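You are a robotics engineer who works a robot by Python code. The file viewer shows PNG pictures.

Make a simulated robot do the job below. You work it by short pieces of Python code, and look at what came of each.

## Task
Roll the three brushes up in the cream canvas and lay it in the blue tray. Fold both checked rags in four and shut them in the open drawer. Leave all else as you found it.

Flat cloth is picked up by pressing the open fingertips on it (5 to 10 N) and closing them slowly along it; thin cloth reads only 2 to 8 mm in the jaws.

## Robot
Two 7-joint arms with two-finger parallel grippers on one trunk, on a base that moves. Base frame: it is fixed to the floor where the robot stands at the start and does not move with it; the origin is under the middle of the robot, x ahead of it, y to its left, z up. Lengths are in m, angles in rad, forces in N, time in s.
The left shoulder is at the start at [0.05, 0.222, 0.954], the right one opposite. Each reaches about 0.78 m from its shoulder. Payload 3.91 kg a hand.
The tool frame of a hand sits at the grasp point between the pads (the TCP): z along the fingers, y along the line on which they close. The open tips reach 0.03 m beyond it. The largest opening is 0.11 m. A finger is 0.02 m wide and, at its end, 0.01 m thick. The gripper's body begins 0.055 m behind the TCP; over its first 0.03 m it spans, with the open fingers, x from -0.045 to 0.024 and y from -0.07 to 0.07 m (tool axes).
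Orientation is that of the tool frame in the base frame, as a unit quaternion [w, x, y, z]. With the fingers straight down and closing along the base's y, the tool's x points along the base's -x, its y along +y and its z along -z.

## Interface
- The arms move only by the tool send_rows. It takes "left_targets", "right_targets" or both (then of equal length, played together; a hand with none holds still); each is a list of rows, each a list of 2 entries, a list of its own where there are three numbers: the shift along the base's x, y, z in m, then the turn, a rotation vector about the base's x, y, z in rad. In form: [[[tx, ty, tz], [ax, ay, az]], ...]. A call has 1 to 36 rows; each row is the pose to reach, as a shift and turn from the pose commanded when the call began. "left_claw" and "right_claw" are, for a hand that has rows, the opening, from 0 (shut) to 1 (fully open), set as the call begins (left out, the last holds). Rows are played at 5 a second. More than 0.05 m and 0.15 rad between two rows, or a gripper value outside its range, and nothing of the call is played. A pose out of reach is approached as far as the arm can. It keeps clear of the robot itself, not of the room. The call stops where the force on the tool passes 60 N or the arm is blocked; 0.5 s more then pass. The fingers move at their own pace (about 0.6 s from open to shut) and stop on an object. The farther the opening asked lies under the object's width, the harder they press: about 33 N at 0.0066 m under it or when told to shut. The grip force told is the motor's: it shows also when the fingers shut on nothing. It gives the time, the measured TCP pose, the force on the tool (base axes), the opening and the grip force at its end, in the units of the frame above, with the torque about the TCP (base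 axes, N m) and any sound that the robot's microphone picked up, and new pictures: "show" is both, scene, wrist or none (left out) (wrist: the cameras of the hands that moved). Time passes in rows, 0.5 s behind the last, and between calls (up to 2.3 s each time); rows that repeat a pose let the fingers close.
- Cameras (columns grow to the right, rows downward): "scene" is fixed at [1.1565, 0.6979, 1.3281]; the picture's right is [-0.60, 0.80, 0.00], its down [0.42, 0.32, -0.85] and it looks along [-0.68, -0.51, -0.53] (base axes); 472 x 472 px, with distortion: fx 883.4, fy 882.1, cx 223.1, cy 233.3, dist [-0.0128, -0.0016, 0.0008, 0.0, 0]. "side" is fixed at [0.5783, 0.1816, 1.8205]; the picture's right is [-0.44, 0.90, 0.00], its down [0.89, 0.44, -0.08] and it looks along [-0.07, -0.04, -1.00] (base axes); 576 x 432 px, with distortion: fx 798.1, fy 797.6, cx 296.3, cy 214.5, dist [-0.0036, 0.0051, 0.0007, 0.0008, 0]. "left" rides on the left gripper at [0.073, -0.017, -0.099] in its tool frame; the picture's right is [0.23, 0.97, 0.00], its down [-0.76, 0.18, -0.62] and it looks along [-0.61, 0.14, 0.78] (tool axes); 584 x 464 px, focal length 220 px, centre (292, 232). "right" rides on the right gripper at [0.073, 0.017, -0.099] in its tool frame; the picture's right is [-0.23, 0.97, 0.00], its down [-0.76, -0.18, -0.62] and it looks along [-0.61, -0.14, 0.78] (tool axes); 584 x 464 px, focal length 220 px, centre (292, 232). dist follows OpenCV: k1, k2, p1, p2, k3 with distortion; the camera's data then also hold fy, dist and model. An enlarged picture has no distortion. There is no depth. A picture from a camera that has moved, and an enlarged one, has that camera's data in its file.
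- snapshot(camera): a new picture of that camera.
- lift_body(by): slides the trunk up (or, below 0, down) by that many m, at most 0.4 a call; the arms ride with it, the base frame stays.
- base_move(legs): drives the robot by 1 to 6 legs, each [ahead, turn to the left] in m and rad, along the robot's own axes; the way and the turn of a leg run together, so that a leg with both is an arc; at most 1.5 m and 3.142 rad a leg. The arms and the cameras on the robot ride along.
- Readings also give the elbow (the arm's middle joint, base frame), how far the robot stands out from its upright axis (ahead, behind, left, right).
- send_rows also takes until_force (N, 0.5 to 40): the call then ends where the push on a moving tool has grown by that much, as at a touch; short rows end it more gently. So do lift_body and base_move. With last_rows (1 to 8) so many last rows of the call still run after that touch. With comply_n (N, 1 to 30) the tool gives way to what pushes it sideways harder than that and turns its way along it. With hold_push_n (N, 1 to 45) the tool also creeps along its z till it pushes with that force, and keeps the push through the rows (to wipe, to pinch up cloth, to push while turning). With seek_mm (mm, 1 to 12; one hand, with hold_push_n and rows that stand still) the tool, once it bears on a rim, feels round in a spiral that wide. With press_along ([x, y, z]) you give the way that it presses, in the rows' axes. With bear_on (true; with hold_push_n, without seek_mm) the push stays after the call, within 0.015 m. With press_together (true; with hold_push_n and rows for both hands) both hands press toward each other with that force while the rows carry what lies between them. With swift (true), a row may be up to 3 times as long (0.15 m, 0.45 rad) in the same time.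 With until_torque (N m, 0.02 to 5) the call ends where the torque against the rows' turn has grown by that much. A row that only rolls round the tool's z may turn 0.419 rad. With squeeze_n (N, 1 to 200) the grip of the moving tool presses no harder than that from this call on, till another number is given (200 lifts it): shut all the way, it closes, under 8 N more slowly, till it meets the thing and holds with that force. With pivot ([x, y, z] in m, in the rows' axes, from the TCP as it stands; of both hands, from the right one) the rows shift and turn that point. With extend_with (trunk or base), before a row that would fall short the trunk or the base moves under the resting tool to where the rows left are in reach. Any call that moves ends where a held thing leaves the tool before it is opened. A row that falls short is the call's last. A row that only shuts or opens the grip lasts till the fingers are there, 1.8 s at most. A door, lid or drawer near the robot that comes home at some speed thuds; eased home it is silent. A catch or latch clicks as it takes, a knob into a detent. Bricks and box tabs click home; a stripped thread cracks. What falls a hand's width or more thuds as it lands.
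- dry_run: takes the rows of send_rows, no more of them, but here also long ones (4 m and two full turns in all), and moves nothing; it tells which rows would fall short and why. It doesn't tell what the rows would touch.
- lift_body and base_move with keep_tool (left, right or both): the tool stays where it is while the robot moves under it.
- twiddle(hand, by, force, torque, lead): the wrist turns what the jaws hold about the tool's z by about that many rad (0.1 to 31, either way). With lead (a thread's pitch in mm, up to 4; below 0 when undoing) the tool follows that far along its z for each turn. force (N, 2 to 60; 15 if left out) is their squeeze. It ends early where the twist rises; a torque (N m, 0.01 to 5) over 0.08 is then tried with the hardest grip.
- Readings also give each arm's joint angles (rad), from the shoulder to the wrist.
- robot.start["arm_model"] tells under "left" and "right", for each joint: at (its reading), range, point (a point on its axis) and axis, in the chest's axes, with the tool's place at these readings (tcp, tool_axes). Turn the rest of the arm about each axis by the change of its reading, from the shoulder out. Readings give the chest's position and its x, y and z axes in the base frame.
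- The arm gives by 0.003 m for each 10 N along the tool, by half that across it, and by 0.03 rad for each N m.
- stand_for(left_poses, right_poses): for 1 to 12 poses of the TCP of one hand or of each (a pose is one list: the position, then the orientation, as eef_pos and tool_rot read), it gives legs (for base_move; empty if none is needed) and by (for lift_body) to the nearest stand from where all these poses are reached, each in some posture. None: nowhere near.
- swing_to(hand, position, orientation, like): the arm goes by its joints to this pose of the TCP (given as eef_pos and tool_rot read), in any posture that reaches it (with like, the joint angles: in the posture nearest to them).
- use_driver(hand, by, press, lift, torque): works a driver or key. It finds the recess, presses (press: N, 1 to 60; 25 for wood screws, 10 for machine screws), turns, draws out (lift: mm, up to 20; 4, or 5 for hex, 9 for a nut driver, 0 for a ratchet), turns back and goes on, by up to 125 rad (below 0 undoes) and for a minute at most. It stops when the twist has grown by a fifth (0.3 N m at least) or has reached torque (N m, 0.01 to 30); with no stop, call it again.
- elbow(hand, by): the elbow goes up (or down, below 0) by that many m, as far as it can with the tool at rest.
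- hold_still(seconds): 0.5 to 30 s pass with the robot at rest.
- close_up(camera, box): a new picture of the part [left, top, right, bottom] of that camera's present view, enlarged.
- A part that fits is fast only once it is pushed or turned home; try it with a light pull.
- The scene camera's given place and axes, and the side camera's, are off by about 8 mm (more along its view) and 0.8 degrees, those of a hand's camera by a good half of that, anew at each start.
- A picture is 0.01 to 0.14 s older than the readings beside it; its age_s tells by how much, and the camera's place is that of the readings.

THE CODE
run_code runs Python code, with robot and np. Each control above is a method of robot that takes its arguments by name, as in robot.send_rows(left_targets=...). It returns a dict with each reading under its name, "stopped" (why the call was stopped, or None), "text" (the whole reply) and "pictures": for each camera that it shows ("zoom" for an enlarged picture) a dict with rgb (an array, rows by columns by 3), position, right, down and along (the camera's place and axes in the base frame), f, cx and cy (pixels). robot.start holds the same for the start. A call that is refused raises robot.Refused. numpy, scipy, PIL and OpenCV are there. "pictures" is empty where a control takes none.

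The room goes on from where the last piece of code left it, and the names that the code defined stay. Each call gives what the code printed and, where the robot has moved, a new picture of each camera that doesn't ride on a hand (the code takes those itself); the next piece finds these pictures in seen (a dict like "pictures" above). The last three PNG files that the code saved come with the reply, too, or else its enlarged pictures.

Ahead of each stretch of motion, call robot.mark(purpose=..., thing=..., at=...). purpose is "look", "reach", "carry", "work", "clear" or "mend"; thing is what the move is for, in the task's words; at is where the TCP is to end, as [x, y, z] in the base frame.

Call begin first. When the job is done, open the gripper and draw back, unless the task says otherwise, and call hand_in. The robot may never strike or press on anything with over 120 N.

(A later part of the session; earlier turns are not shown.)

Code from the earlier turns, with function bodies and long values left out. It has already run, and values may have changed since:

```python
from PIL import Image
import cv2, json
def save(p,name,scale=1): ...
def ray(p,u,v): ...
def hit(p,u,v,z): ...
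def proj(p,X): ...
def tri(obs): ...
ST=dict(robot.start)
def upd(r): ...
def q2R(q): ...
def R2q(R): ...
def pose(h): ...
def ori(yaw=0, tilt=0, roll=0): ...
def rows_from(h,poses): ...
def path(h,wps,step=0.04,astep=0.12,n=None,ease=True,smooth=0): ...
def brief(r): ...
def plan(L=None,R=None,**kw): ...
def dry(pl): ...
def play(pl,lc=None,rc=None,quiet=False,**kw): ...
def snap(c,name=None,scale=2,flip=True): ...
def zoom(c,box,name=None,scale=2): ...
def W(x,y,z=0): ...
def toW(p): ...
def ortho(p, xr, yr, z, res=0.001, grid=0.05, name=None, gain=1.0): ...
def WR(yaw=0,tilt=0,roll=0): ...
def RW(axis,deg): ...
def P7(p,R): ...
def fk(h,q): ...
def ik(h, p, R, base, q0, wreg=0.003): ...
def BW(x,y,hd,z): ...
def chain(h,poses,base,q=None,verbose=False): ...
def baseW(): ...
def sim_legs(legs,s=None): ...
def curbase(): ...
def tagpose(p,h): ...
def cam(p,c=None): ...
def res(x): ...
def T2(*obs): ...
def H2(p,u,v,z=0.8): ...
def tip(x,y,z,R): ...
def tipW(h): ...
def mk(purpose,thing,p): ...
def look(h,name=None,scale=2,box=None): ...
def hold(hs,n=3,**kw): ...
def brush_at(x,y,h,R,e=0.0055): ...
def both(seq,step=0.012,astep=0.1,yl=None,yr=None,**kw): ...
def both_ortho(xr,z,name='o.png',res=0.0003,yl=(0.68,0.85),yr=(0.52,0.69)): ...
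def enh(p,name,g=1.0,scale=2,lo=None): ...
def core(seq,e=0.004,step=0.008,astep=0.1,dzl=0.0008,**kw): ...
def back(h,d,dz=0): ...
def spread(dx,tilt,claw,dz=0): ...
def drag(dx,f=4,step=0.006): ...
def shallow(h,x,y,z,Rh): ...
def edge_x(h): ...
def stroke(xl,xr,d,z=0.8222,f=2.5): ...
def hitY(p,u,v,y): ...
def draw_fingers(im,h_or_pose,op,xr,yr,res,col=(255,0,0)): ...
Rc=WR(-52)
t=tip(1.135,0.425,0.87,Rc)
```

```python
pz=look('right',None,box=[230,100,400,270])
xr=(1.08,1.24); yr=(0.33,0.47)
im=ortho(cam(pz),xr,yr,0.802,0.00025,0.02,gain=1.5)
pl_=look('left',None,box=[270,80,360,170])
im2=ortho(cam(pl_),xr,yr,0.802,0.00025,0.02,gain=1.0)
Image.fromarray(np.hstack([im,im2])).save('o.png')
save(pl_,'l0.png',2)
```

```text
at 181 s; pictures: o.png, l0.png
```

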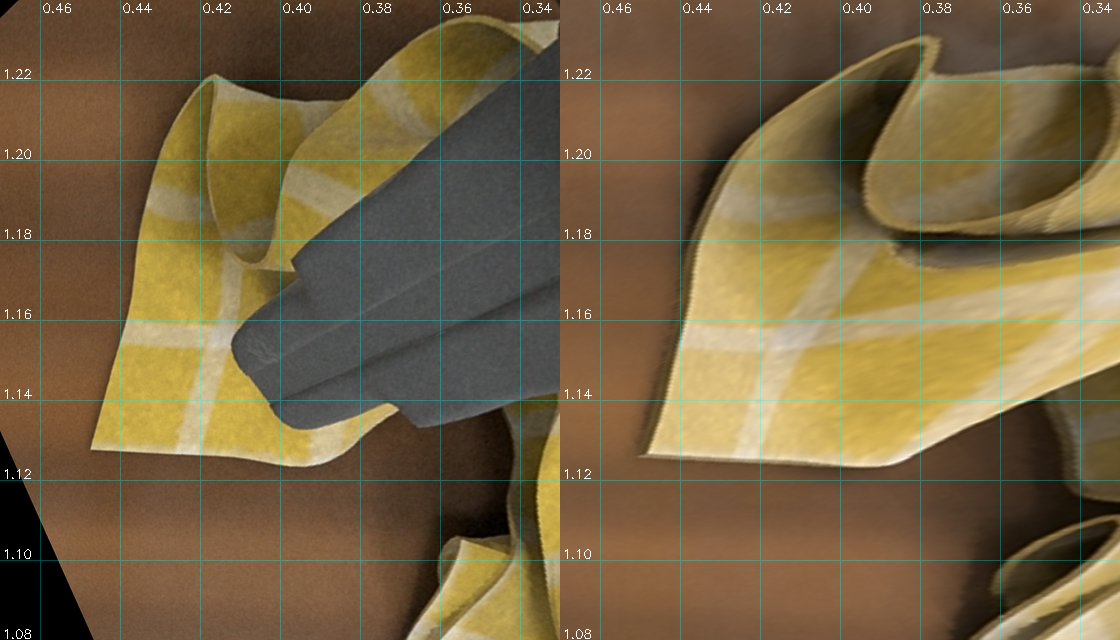

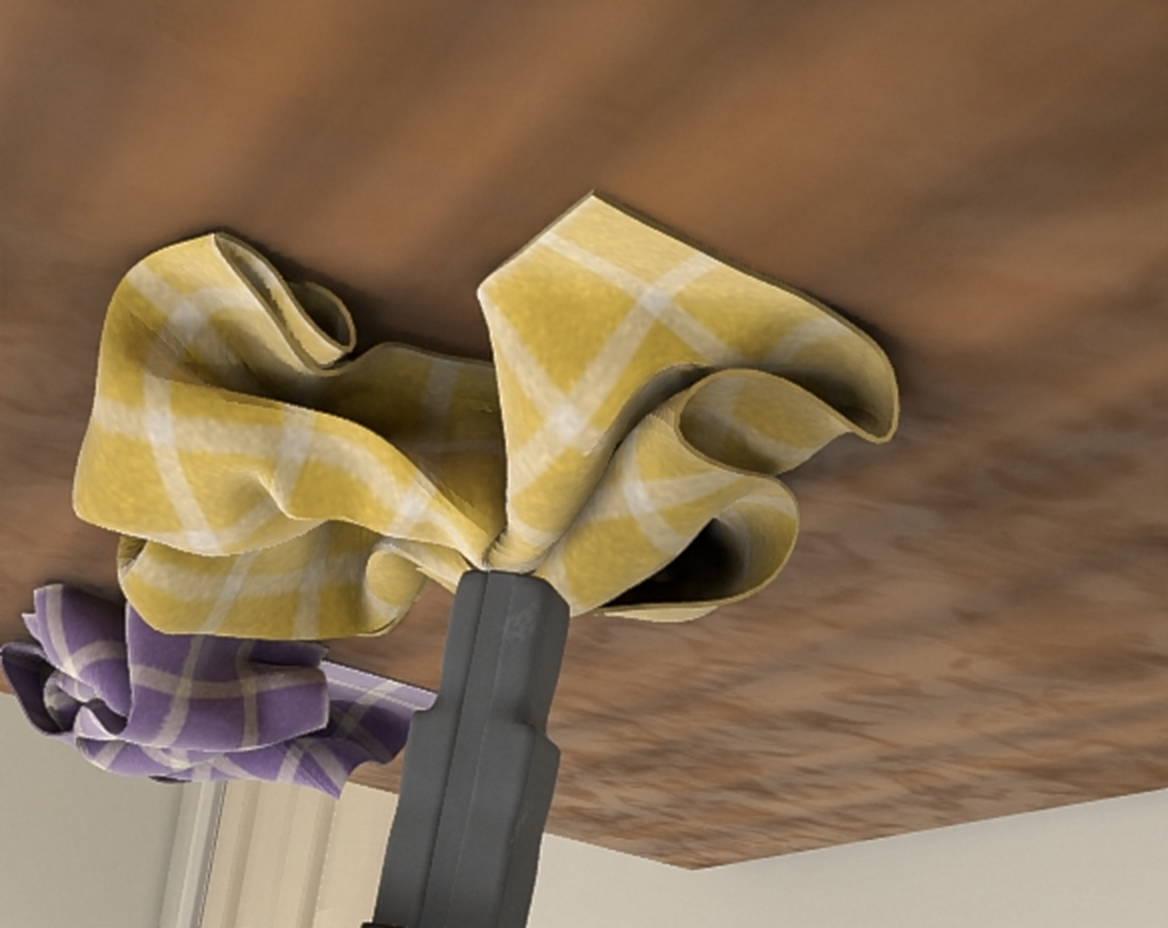

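```python
Rc=WR(-5)
t=tip(1.1405,0.4135,0.8025,Rc); t1=tip(1.1405,0.4165,0.835,Rc)
im=ortho(cam(pz),xr,yr,0.802,0.00025,0.02,gain=1.5); draw_fingers(im,t,0.04,xr,yr,0.00025); Image.fromarray(im).save('o.png')
pl=plan(R=[t1],step=0.03,astep=0.13)
print(chain('right',pl['right'],curbase()))
mk('mend','yellow checked rag',t[0])
r=play(pl,rc=0.04/0.11,squeeze_n=200)
pr_=look('right','r0.png',box=[200,80,420,300]); pl_=look('left','l0.png',box=[270,80,360,170])
```

```text
([0, 0, 0, 0, 0, 0, 0, 0], array([ 1.3643,  0.912 , -1.5897,  1.5023,  1.4557, -1.3809,  0.6885]))
t=183.3 stopped=None
 left p=[0.8236, 0.9954, 1.0143] F=[-1.6, -0.2, -0.9] op=0.0499 gf=0.0
 right p=[1.0183, 0.6611, 0.8651] F=[1.2, -0.4, 0.8] op=0.04 gf=0.0
at 183 s; pictures: scene, side, o.png, r0.png, l0.png
```

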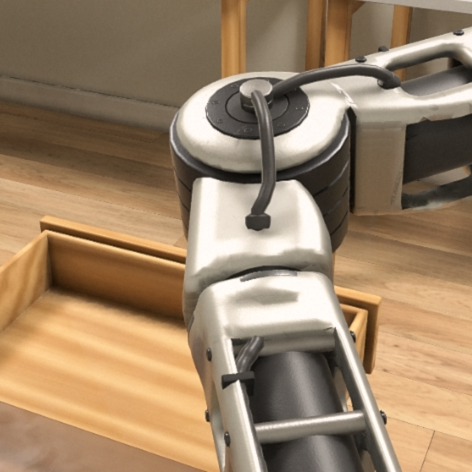

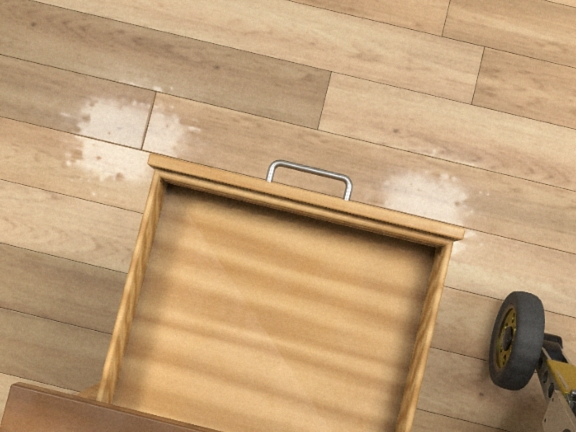

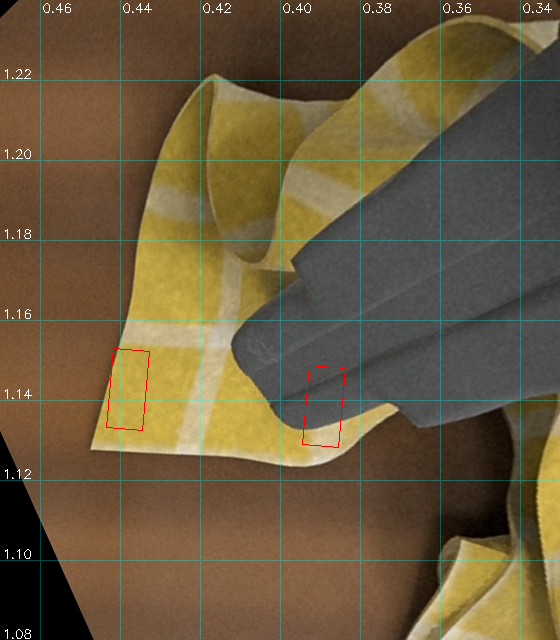

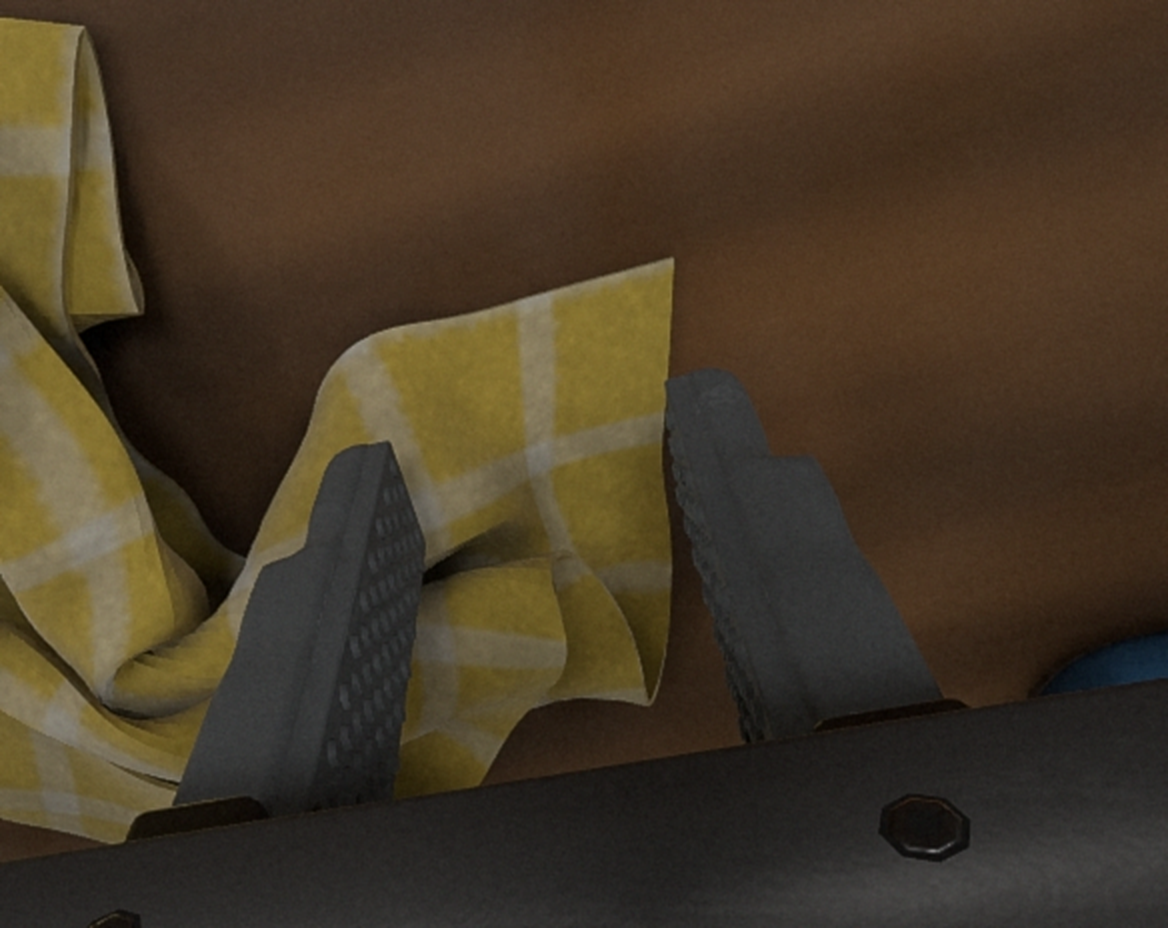

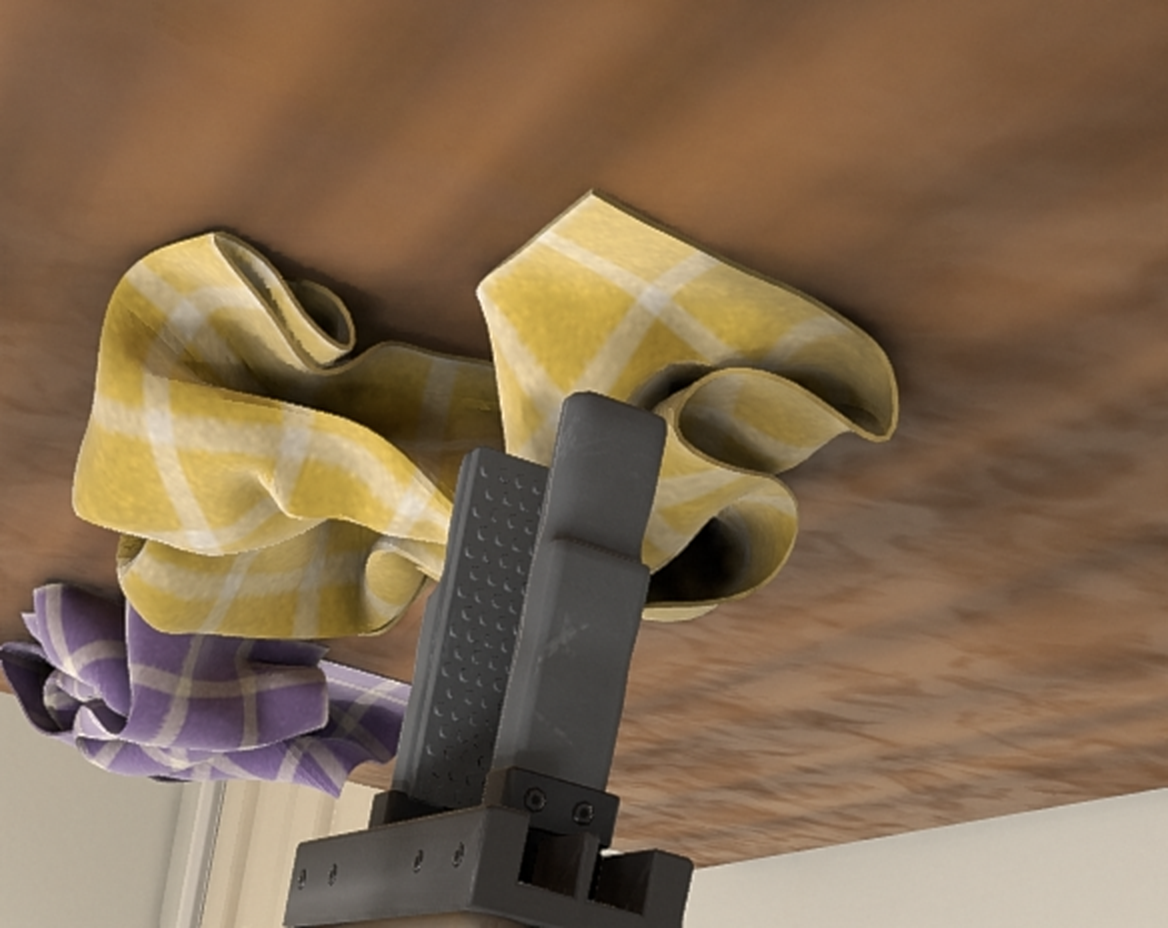

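```python
t=tip(1.1395,0.4135,0.8025,Rc)
r=play(plan(R=[t],step=0.015),quiet=True)
r=hold(['right'],3,hold_push_n=7); print(tipW('right'))
pa=look('right',None,box=[200,80,420,300])
r=hold(['right'],7,rc=0,hold_push_n=7,squeeze_n=25); print(tipW('right'))
save(pa,'r1.png',1)
pr_=look('right','r0.png',box=[200,80,420,300]); pl_=look('left','l0.png',box=[270,80,360,170])
```

```text
t=185.3 stopped=None
 left p=[0.8232, 0.9954, 1.0144] F=[-1.5, -0.3, -1.0] op=0.0499 gf=0.1
 right p=[1.0192, 0.6577, 0.8313] F=[-0.7, -0.9, 6.1] op=0.04 gf=0.0
[1.1403 0.4136 0.8013]
t=188.3 stopped=None
 left p=[0.8231, 0.9955, 1.0145] F=[-1.7, -0.4, -0.7] op=0.0499 gf=0.0
 right p=[1.0197, 0.6583, 0.8312] F=[-0.6, -1.2, 7.6] op=0.0023 gf=33.2
[1.141  0.414  0.8012]
at 188 s; pictures: scene, side, r1.png, r0.png, l0.png
```

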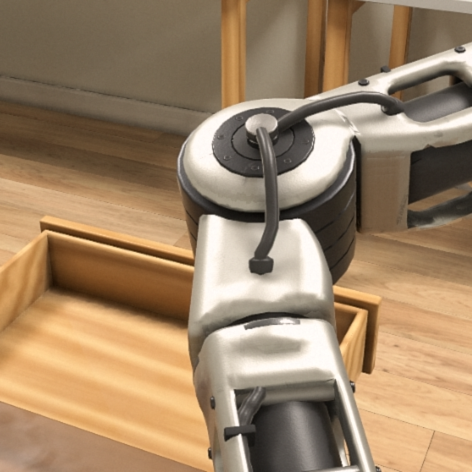

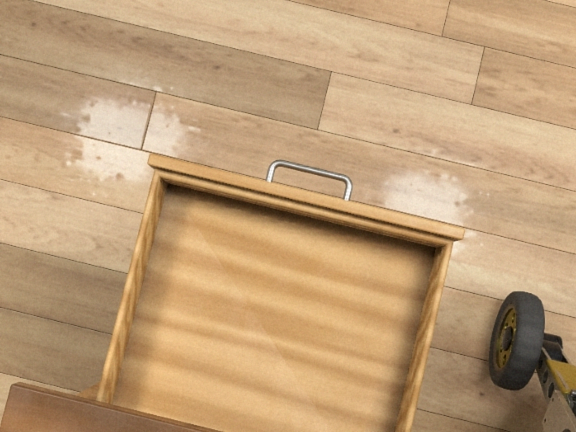

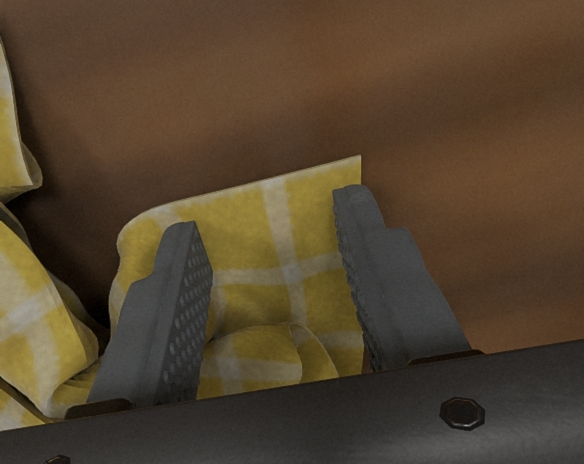

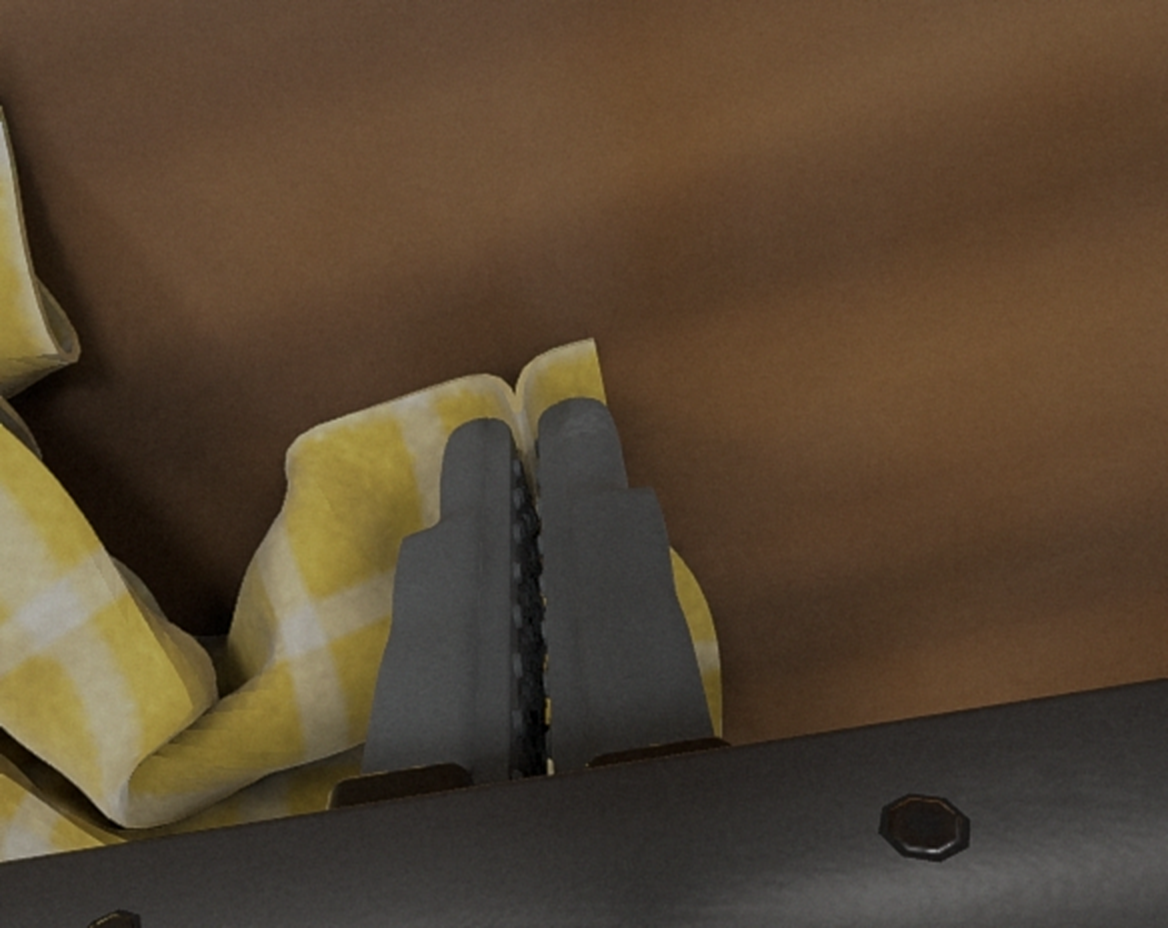

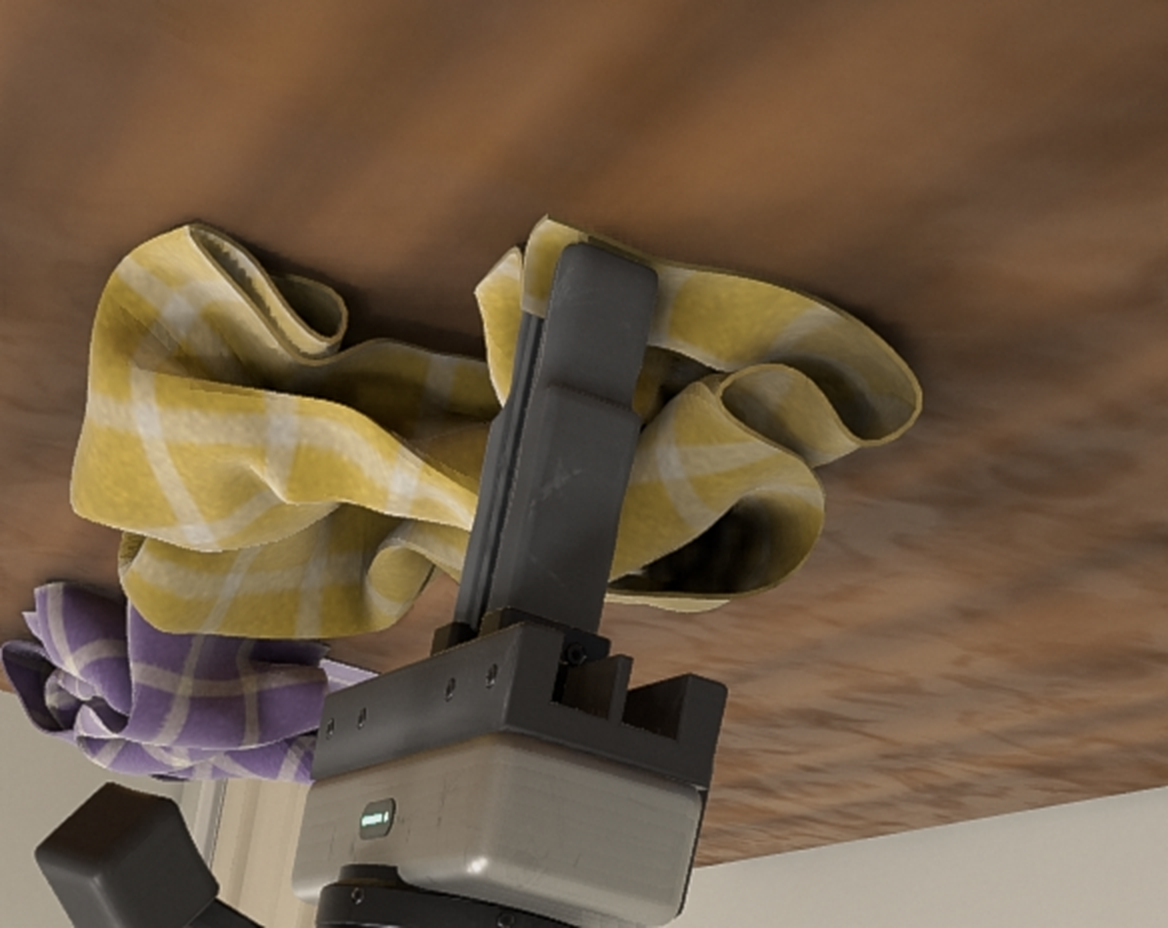

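```python
Rh=RW('y',-35)*WR(80)
wps=[tip(1.125,0.42,0.90,WR(5)),tip(1.07,0.47,1.06,RW('y',-18)*WR(45)),tip(1.04,0.52,1.17,Rh)]
pl=plan(R=wps,step=0.04,astep=0.13,smooth=1.0)
print(len(pl['right']))
print(chain('right',pl['right'],curbase(),verbose=True))
d=dry(pl)
print(ST['right_joint angles'], ST['chest position'])
```

```text
15
[ 1.33  0.91 -1.58  1.5   1.43 -1.36  0.65] 0 elbow [0.8939 0.2731 1.1058]
[ 1.4   0.95 -1.56  1.57  1.47 -1.44  0.61] 0 elbow [0.8886 0.2661 1.1204]
[ 1.46  0.98 -1.53  1.63  1.5  -1.52  0.57] 0 elbow [0.8844 0.2614 1.1328]
[ 1.51  1.01 -1.51  1.74  1.49 -1.55  0.53] 0 elbow [0.8765 0.2549 1.1433]
[ 1.55  1.04 -1.49  1.84  1.49 -1.58  0.48] 0 elbow [0.8694 0.2497 1.152 ]
[ 1.6   1.07 -1.46  1.93  1.5  -1.61  0.42] 0 elbow [0.8632 0.2457 1.1602]
[ 1.65  1.08 -1.43  2.    1.51 -1.64  0.36] 0 elbow [0.8579 0.2428 1.1681]
[ 1.7   1.1  -1.4   2.06  1.54 -1.66  0.3 ] 0 elbow [0.8536 0.2407 1.176 ]
[ 1.74  1.1  -1.36  2.11  1.56 -1.68  0.22] 0 elbow [0.8507 0.2398 1.1835]
[ 1.79  1.09 -1.33  2.15  1.57 -1.72  0.17] 0 elbow [0.8529 0.2422 1.1922]
[ 1.84  1.06 -1.3   2.19  1.58 -1.74  0.11] 0 elbow [0.856  0.2456 1.201 ]
[ 1.88  1.04 -1.27  2.21  1.59 -1.77  0.04] 0 elbow [0.859  0.2495 1.2102]
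[ 1.93  1.02 -1.24  2.23  1.6  -1.78 -0.03] 0 elbow [0.8618 0.2537 1.2198]
[ 1.97  0.99 -1.21  2.24  1.62 -1.8  -0.11] 0 elbow [0.8641 0.2581 1.2296]
[ 1.99  0.98 -1.2   2.25  1.62 -1.8  -0.14] 0 elbow [0.865  0.2602 1.2341]
([0, 0, 0, 0, 0, 0, 0, 0, 0, 0, 0, 0, 0, 0, 0], array([ 1.9914,  0.9777, -1.1986,  2.2452,  1.6217, -1.803 , -0.1437]))
DRY every row is in reach
[1.293, 0.89, -1.593, 1.45, 1.421, -1.311, 0.665] [0.4756, 0.8466, 1.1532]
at 188 s; pictures: scene, side
```

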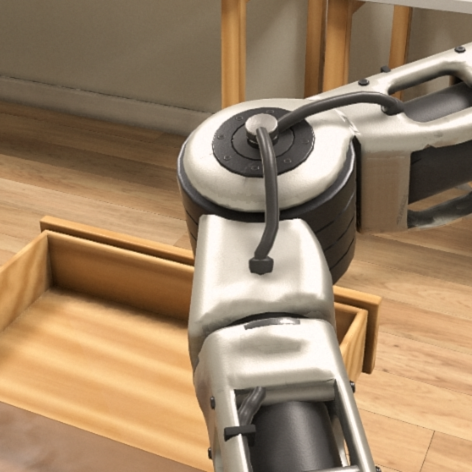

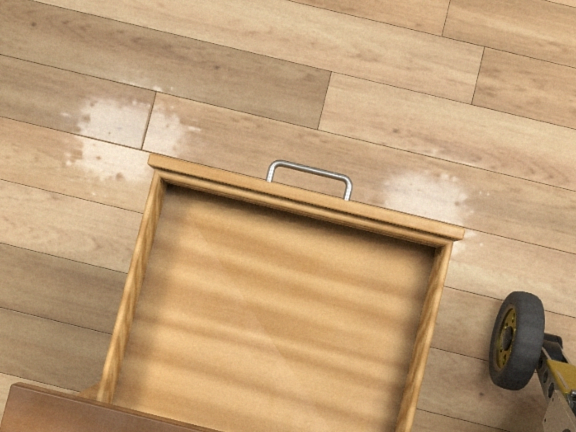

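```python
mk('work','yellow checked rag',wps[-1][0])
r=play(pl)
def upr(p,name,scale=2,gamma=1.0):
    # save a hand picture turned so that world-up is up (180 deg flip only)
    im=Image.fromarray(p['rgb']).resize((p['rgb'].shape[1]*scale,p['rgb'].shape[0]*scale),Image.BICUBIC).rotate(180); im.save(name)
pl_=look('left','l0.png'); pr_=look('right','r0.png')
```

```text
t=191.8 stopped=None
 left p=[0.8237, 0.9953, 1.0143] F=[-0.7, -0.9, -0.9] op=0.0499 gf=0.0
 right p=[0.8793, 0.7343, 1.1912] F=[-1.9, -0.4, 1.2] op=0.0023 gf=32.7
at 192 s; pictures: scene, side, l0.png, r0.png
```

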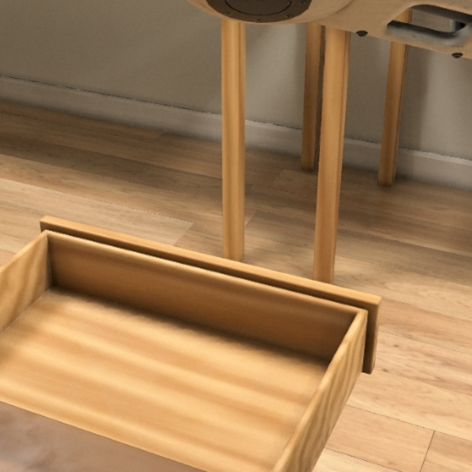

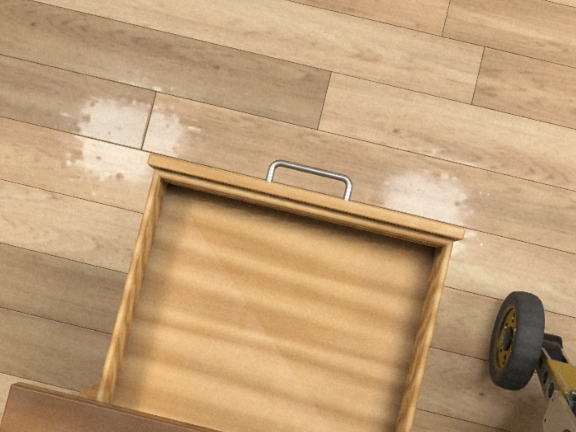

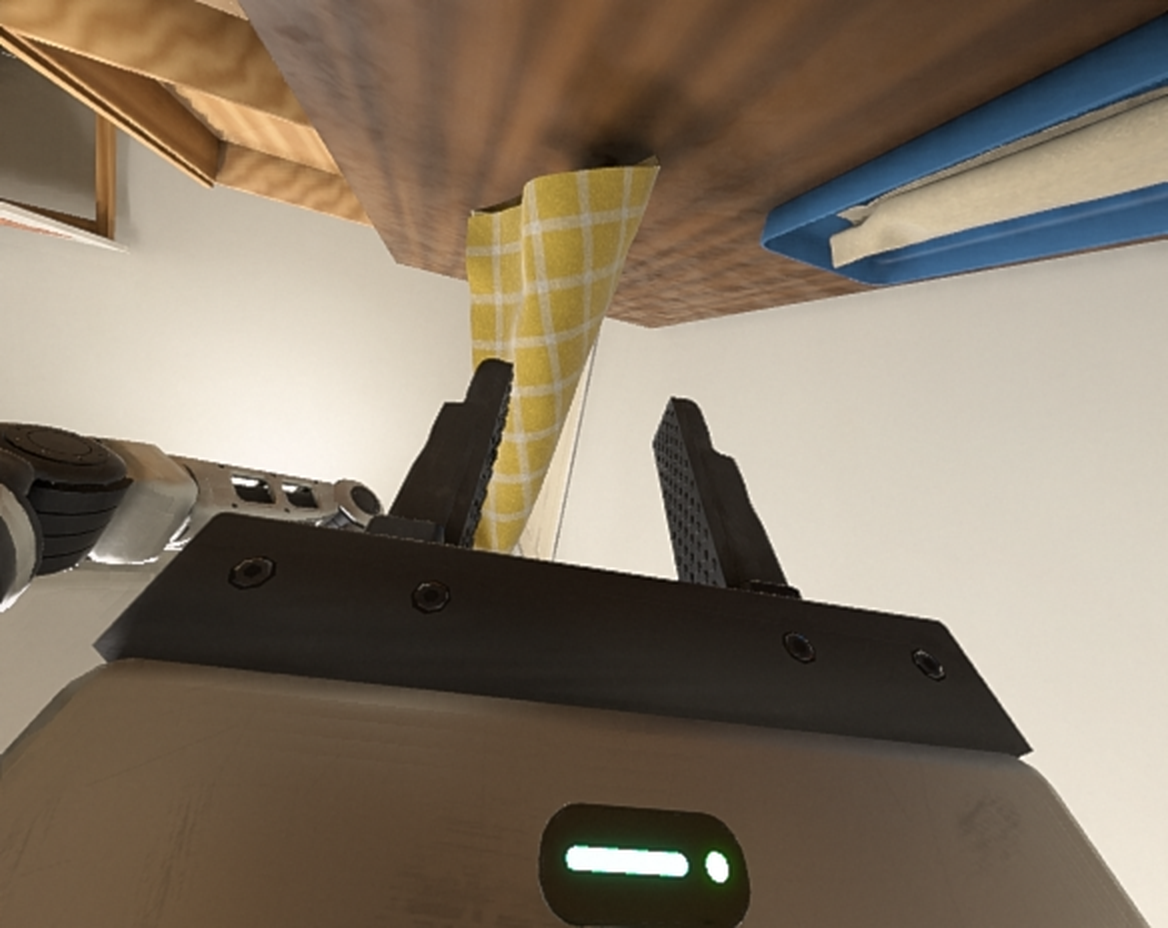

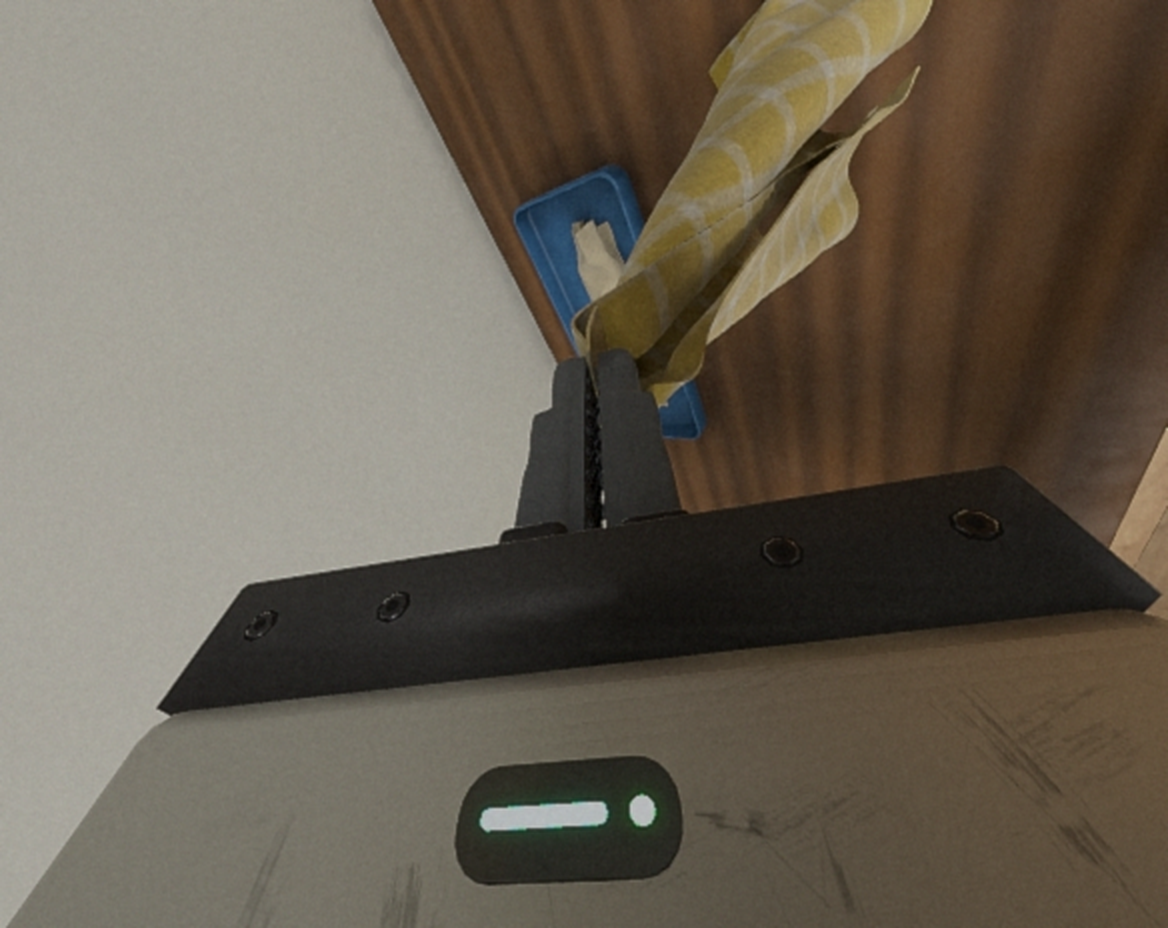

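```python
def upright(p,target,fov=40,size=(900,900),gain=1.0,up=(0,0,1),name=None):
    """virtual upright camera at the same place, aimed at W target; returns camera dict"""
    c=cam(p) if 'h' in p else p
    a=W(*target)-c['position']; a/=np.linalg.norm(a)
    u=W(*up)-W(0,0,0); rt=np.cross(a,u); rt/=np.linalg.norm(rt); dn=np.cross(a,rt)
    f=size[1]/2/np.tan(np.radians(fov/2))
    X,Y=np.meshgrid(np.arange(size[0])+0.5,np.arange(size[1])+0.5)
    D=a+((X-size[0]/2)/f)[...,None]*rt+((Y-size[1]/2)/f)[...,None]*dn
    uv=proj(c,c['position']+D).astype(np.float32)-0.5
    uv[(D@c['along'])<=0]=-10
    im=cv2.remap(c['rgb'],uv[...,0].copy(),uv[...,1].copy(),cv2.INTER_CUBIC)
    im=np.clip(im*gain,0,255).astype(np.uint8)
    v=dict(rgb=im,position=c['position'],right=rt,down=dn,along=a,f=f,cx=size[0]/2,cy=size[1]/2)
    if name: Image.fromarray(im).save(name)
    return v
Lz=look('left',None,box=[190,50,380,200]); Rz=look('right',None,box=[280,0,500,200])
vL=upright(Lz,(1.06,0.52,0.88),fov=36,size=(1000,800),name='l1.png')
save(Rz,'r1.png',2); enh(Rz,'r1.png',0.7)
```

```text
at 194 s; pictures: l1.png, r1.png
```

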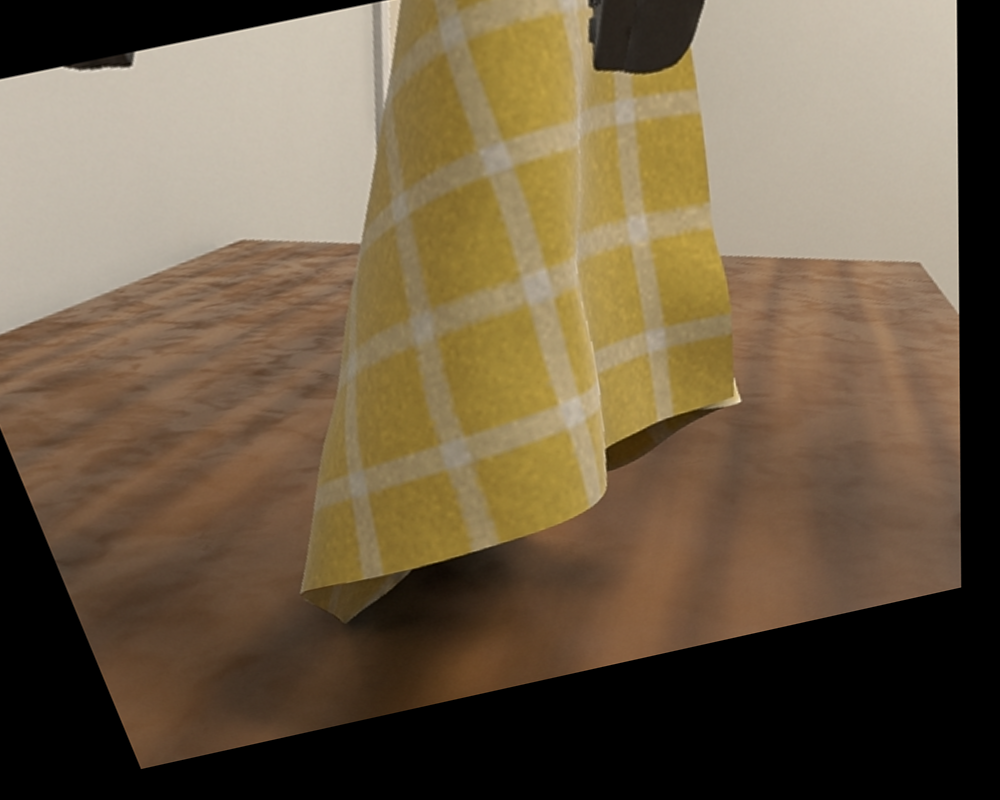

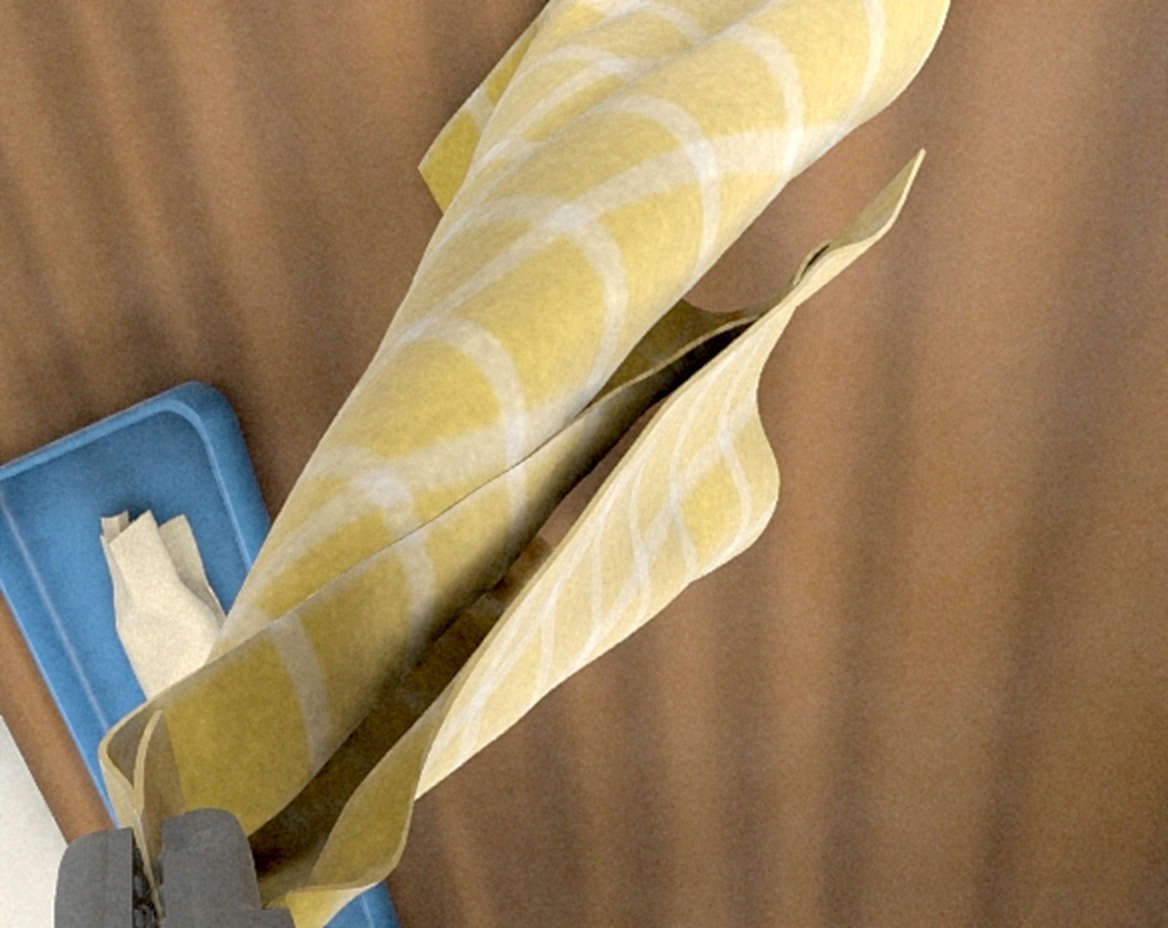

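```python
def TV(*obs):
    o=[]
    for p,u,v in obs:
        o.append((cam(p),u/2,v/2) if 'h' in p else (p,u,v))
    X,e=tri(o); return np.round(toW(X),4),np.array(e).ravel()
print('A',TV((vL,740,402),(Rz,922,150)))
print('A2',TV((vL,734,398),(Rz,922,150)))
print('B',TV((vL,740,402),(Rz,825,243)))
print('C3',TV((vL,345,622),(Rz,420,168)))
print(tipW('right'), toW(cam(Rz)['position']), toW(cam(Lz)['position']))
Lz2=look('left',None,box=[215,85,295,150]); Rz2=look('right',None,box=[385,20,480,110])
vL2=upright(Lz2,TV((vL,700,380),(Rz,850,230))[0],fov=14,size=(1000,800),name='l1.png')
enh(Rz2,'r1.png',0.7)
```

```text
A (array([0.9838, 0.5117, 0.8813]), array([-4.2, -0.7,  3.6, -1.3]))
A2 (array([0.9847, 0.5115, 0.8824]), array([-1. , -0.2,  0.8, -0.3]))
B (array([0.9932, 0.5228, 0.8861]), array([-33.9,  -7.1,  26. ,  -8.7]))
C3 (array([1.1404, 0.472 , 0.7721]), array([-19. ,  -7.9,  10.9,  -7.4]))
[1.0382 0.5193 1.1666] [0.9449 0.454  1.2574] [0.9875 0.9023 0.9938]
at 194 s; pictures: l1.png, r1.png
```

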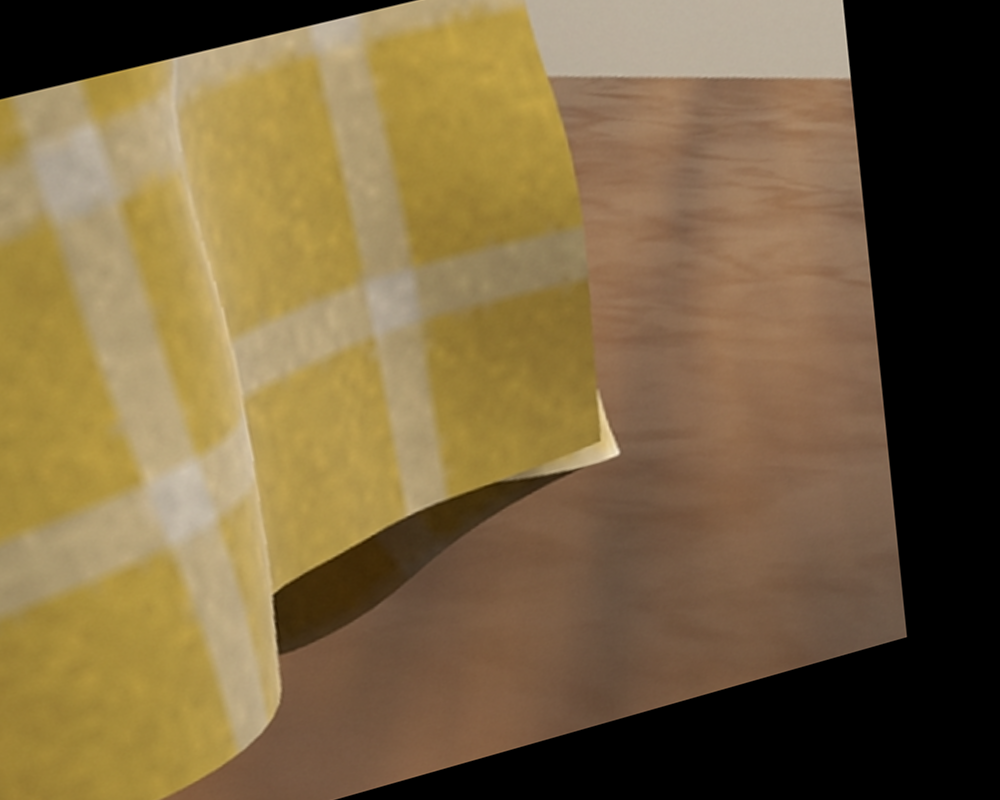

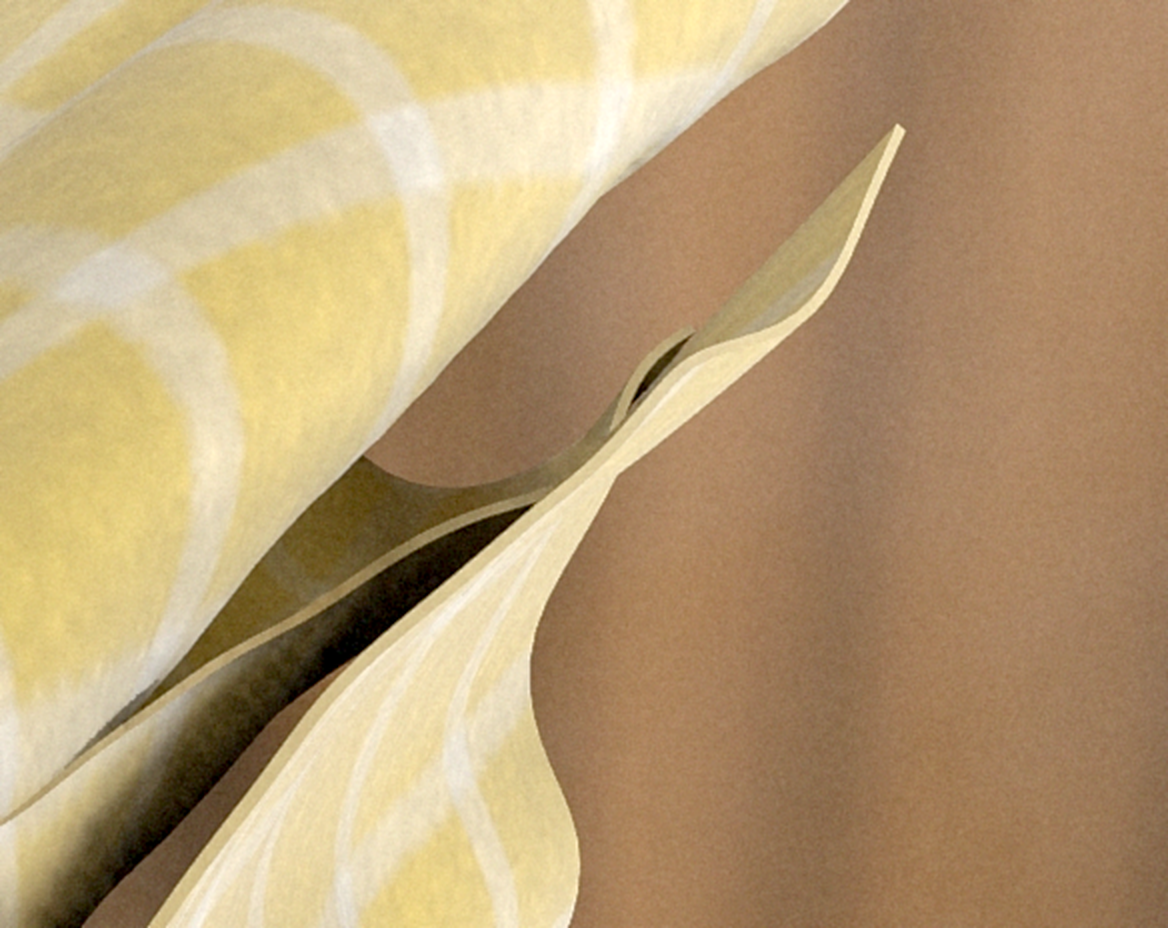

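```python
print('A',TV((vL2,620,455),(Rz2,900,128)),'B',TV((vL2,600,440),(Rz2,692,332)))
wps=[tip(1.08,0.55,1.21,WR(5,30))]
pl=plan(R=wps,step=0.04,astep=0.12)
print(len(pl['right']),chain('right',pl['right'],curbase()))
d=dry(pl)
if 'every row' in d['text']:
    mk('work','yellow checked rag',wps[-1][0]); r=play(pl)
    Lz=look('left',None,box=[170,50,400,280]); Rz=look('right','r0.png')
    vL=upright(Lz,(1.06,0.55,0.95),fov=50,size=(900,900),name='l1.png')
```

```text
A (array([0.9834, 0.5119, 0.8813]), array([-11.6,  -1.3,   8.5,  -3. ])) B (array([0.9936, 0.5226, 0.8876]), array([-74.4, -12. ,  49.2, -16.7]))
13 ([0, 0, 0, 0, 0, 0, 0, 0, 0, 0, 0, 0, 0], array([ 2.0374,  0.7865, -1.2228,  1.926 ,  1.6622, -1.8334,  1.0722]))
DRY every row is in reach
t=197.2 stopped=None
 left p=[0.8236, 0.9953, 1.0143] F=[-0.8, -0.4, -1.6] op=0.0499 gf=0.1
 right p=[0.9163, 0.7727, 1.2363] F=[-0.8, -1.2, 1.8] op=0.0023 gf=33.5
at 197 s; pictures: scene, side, r0.png, l1.png
```

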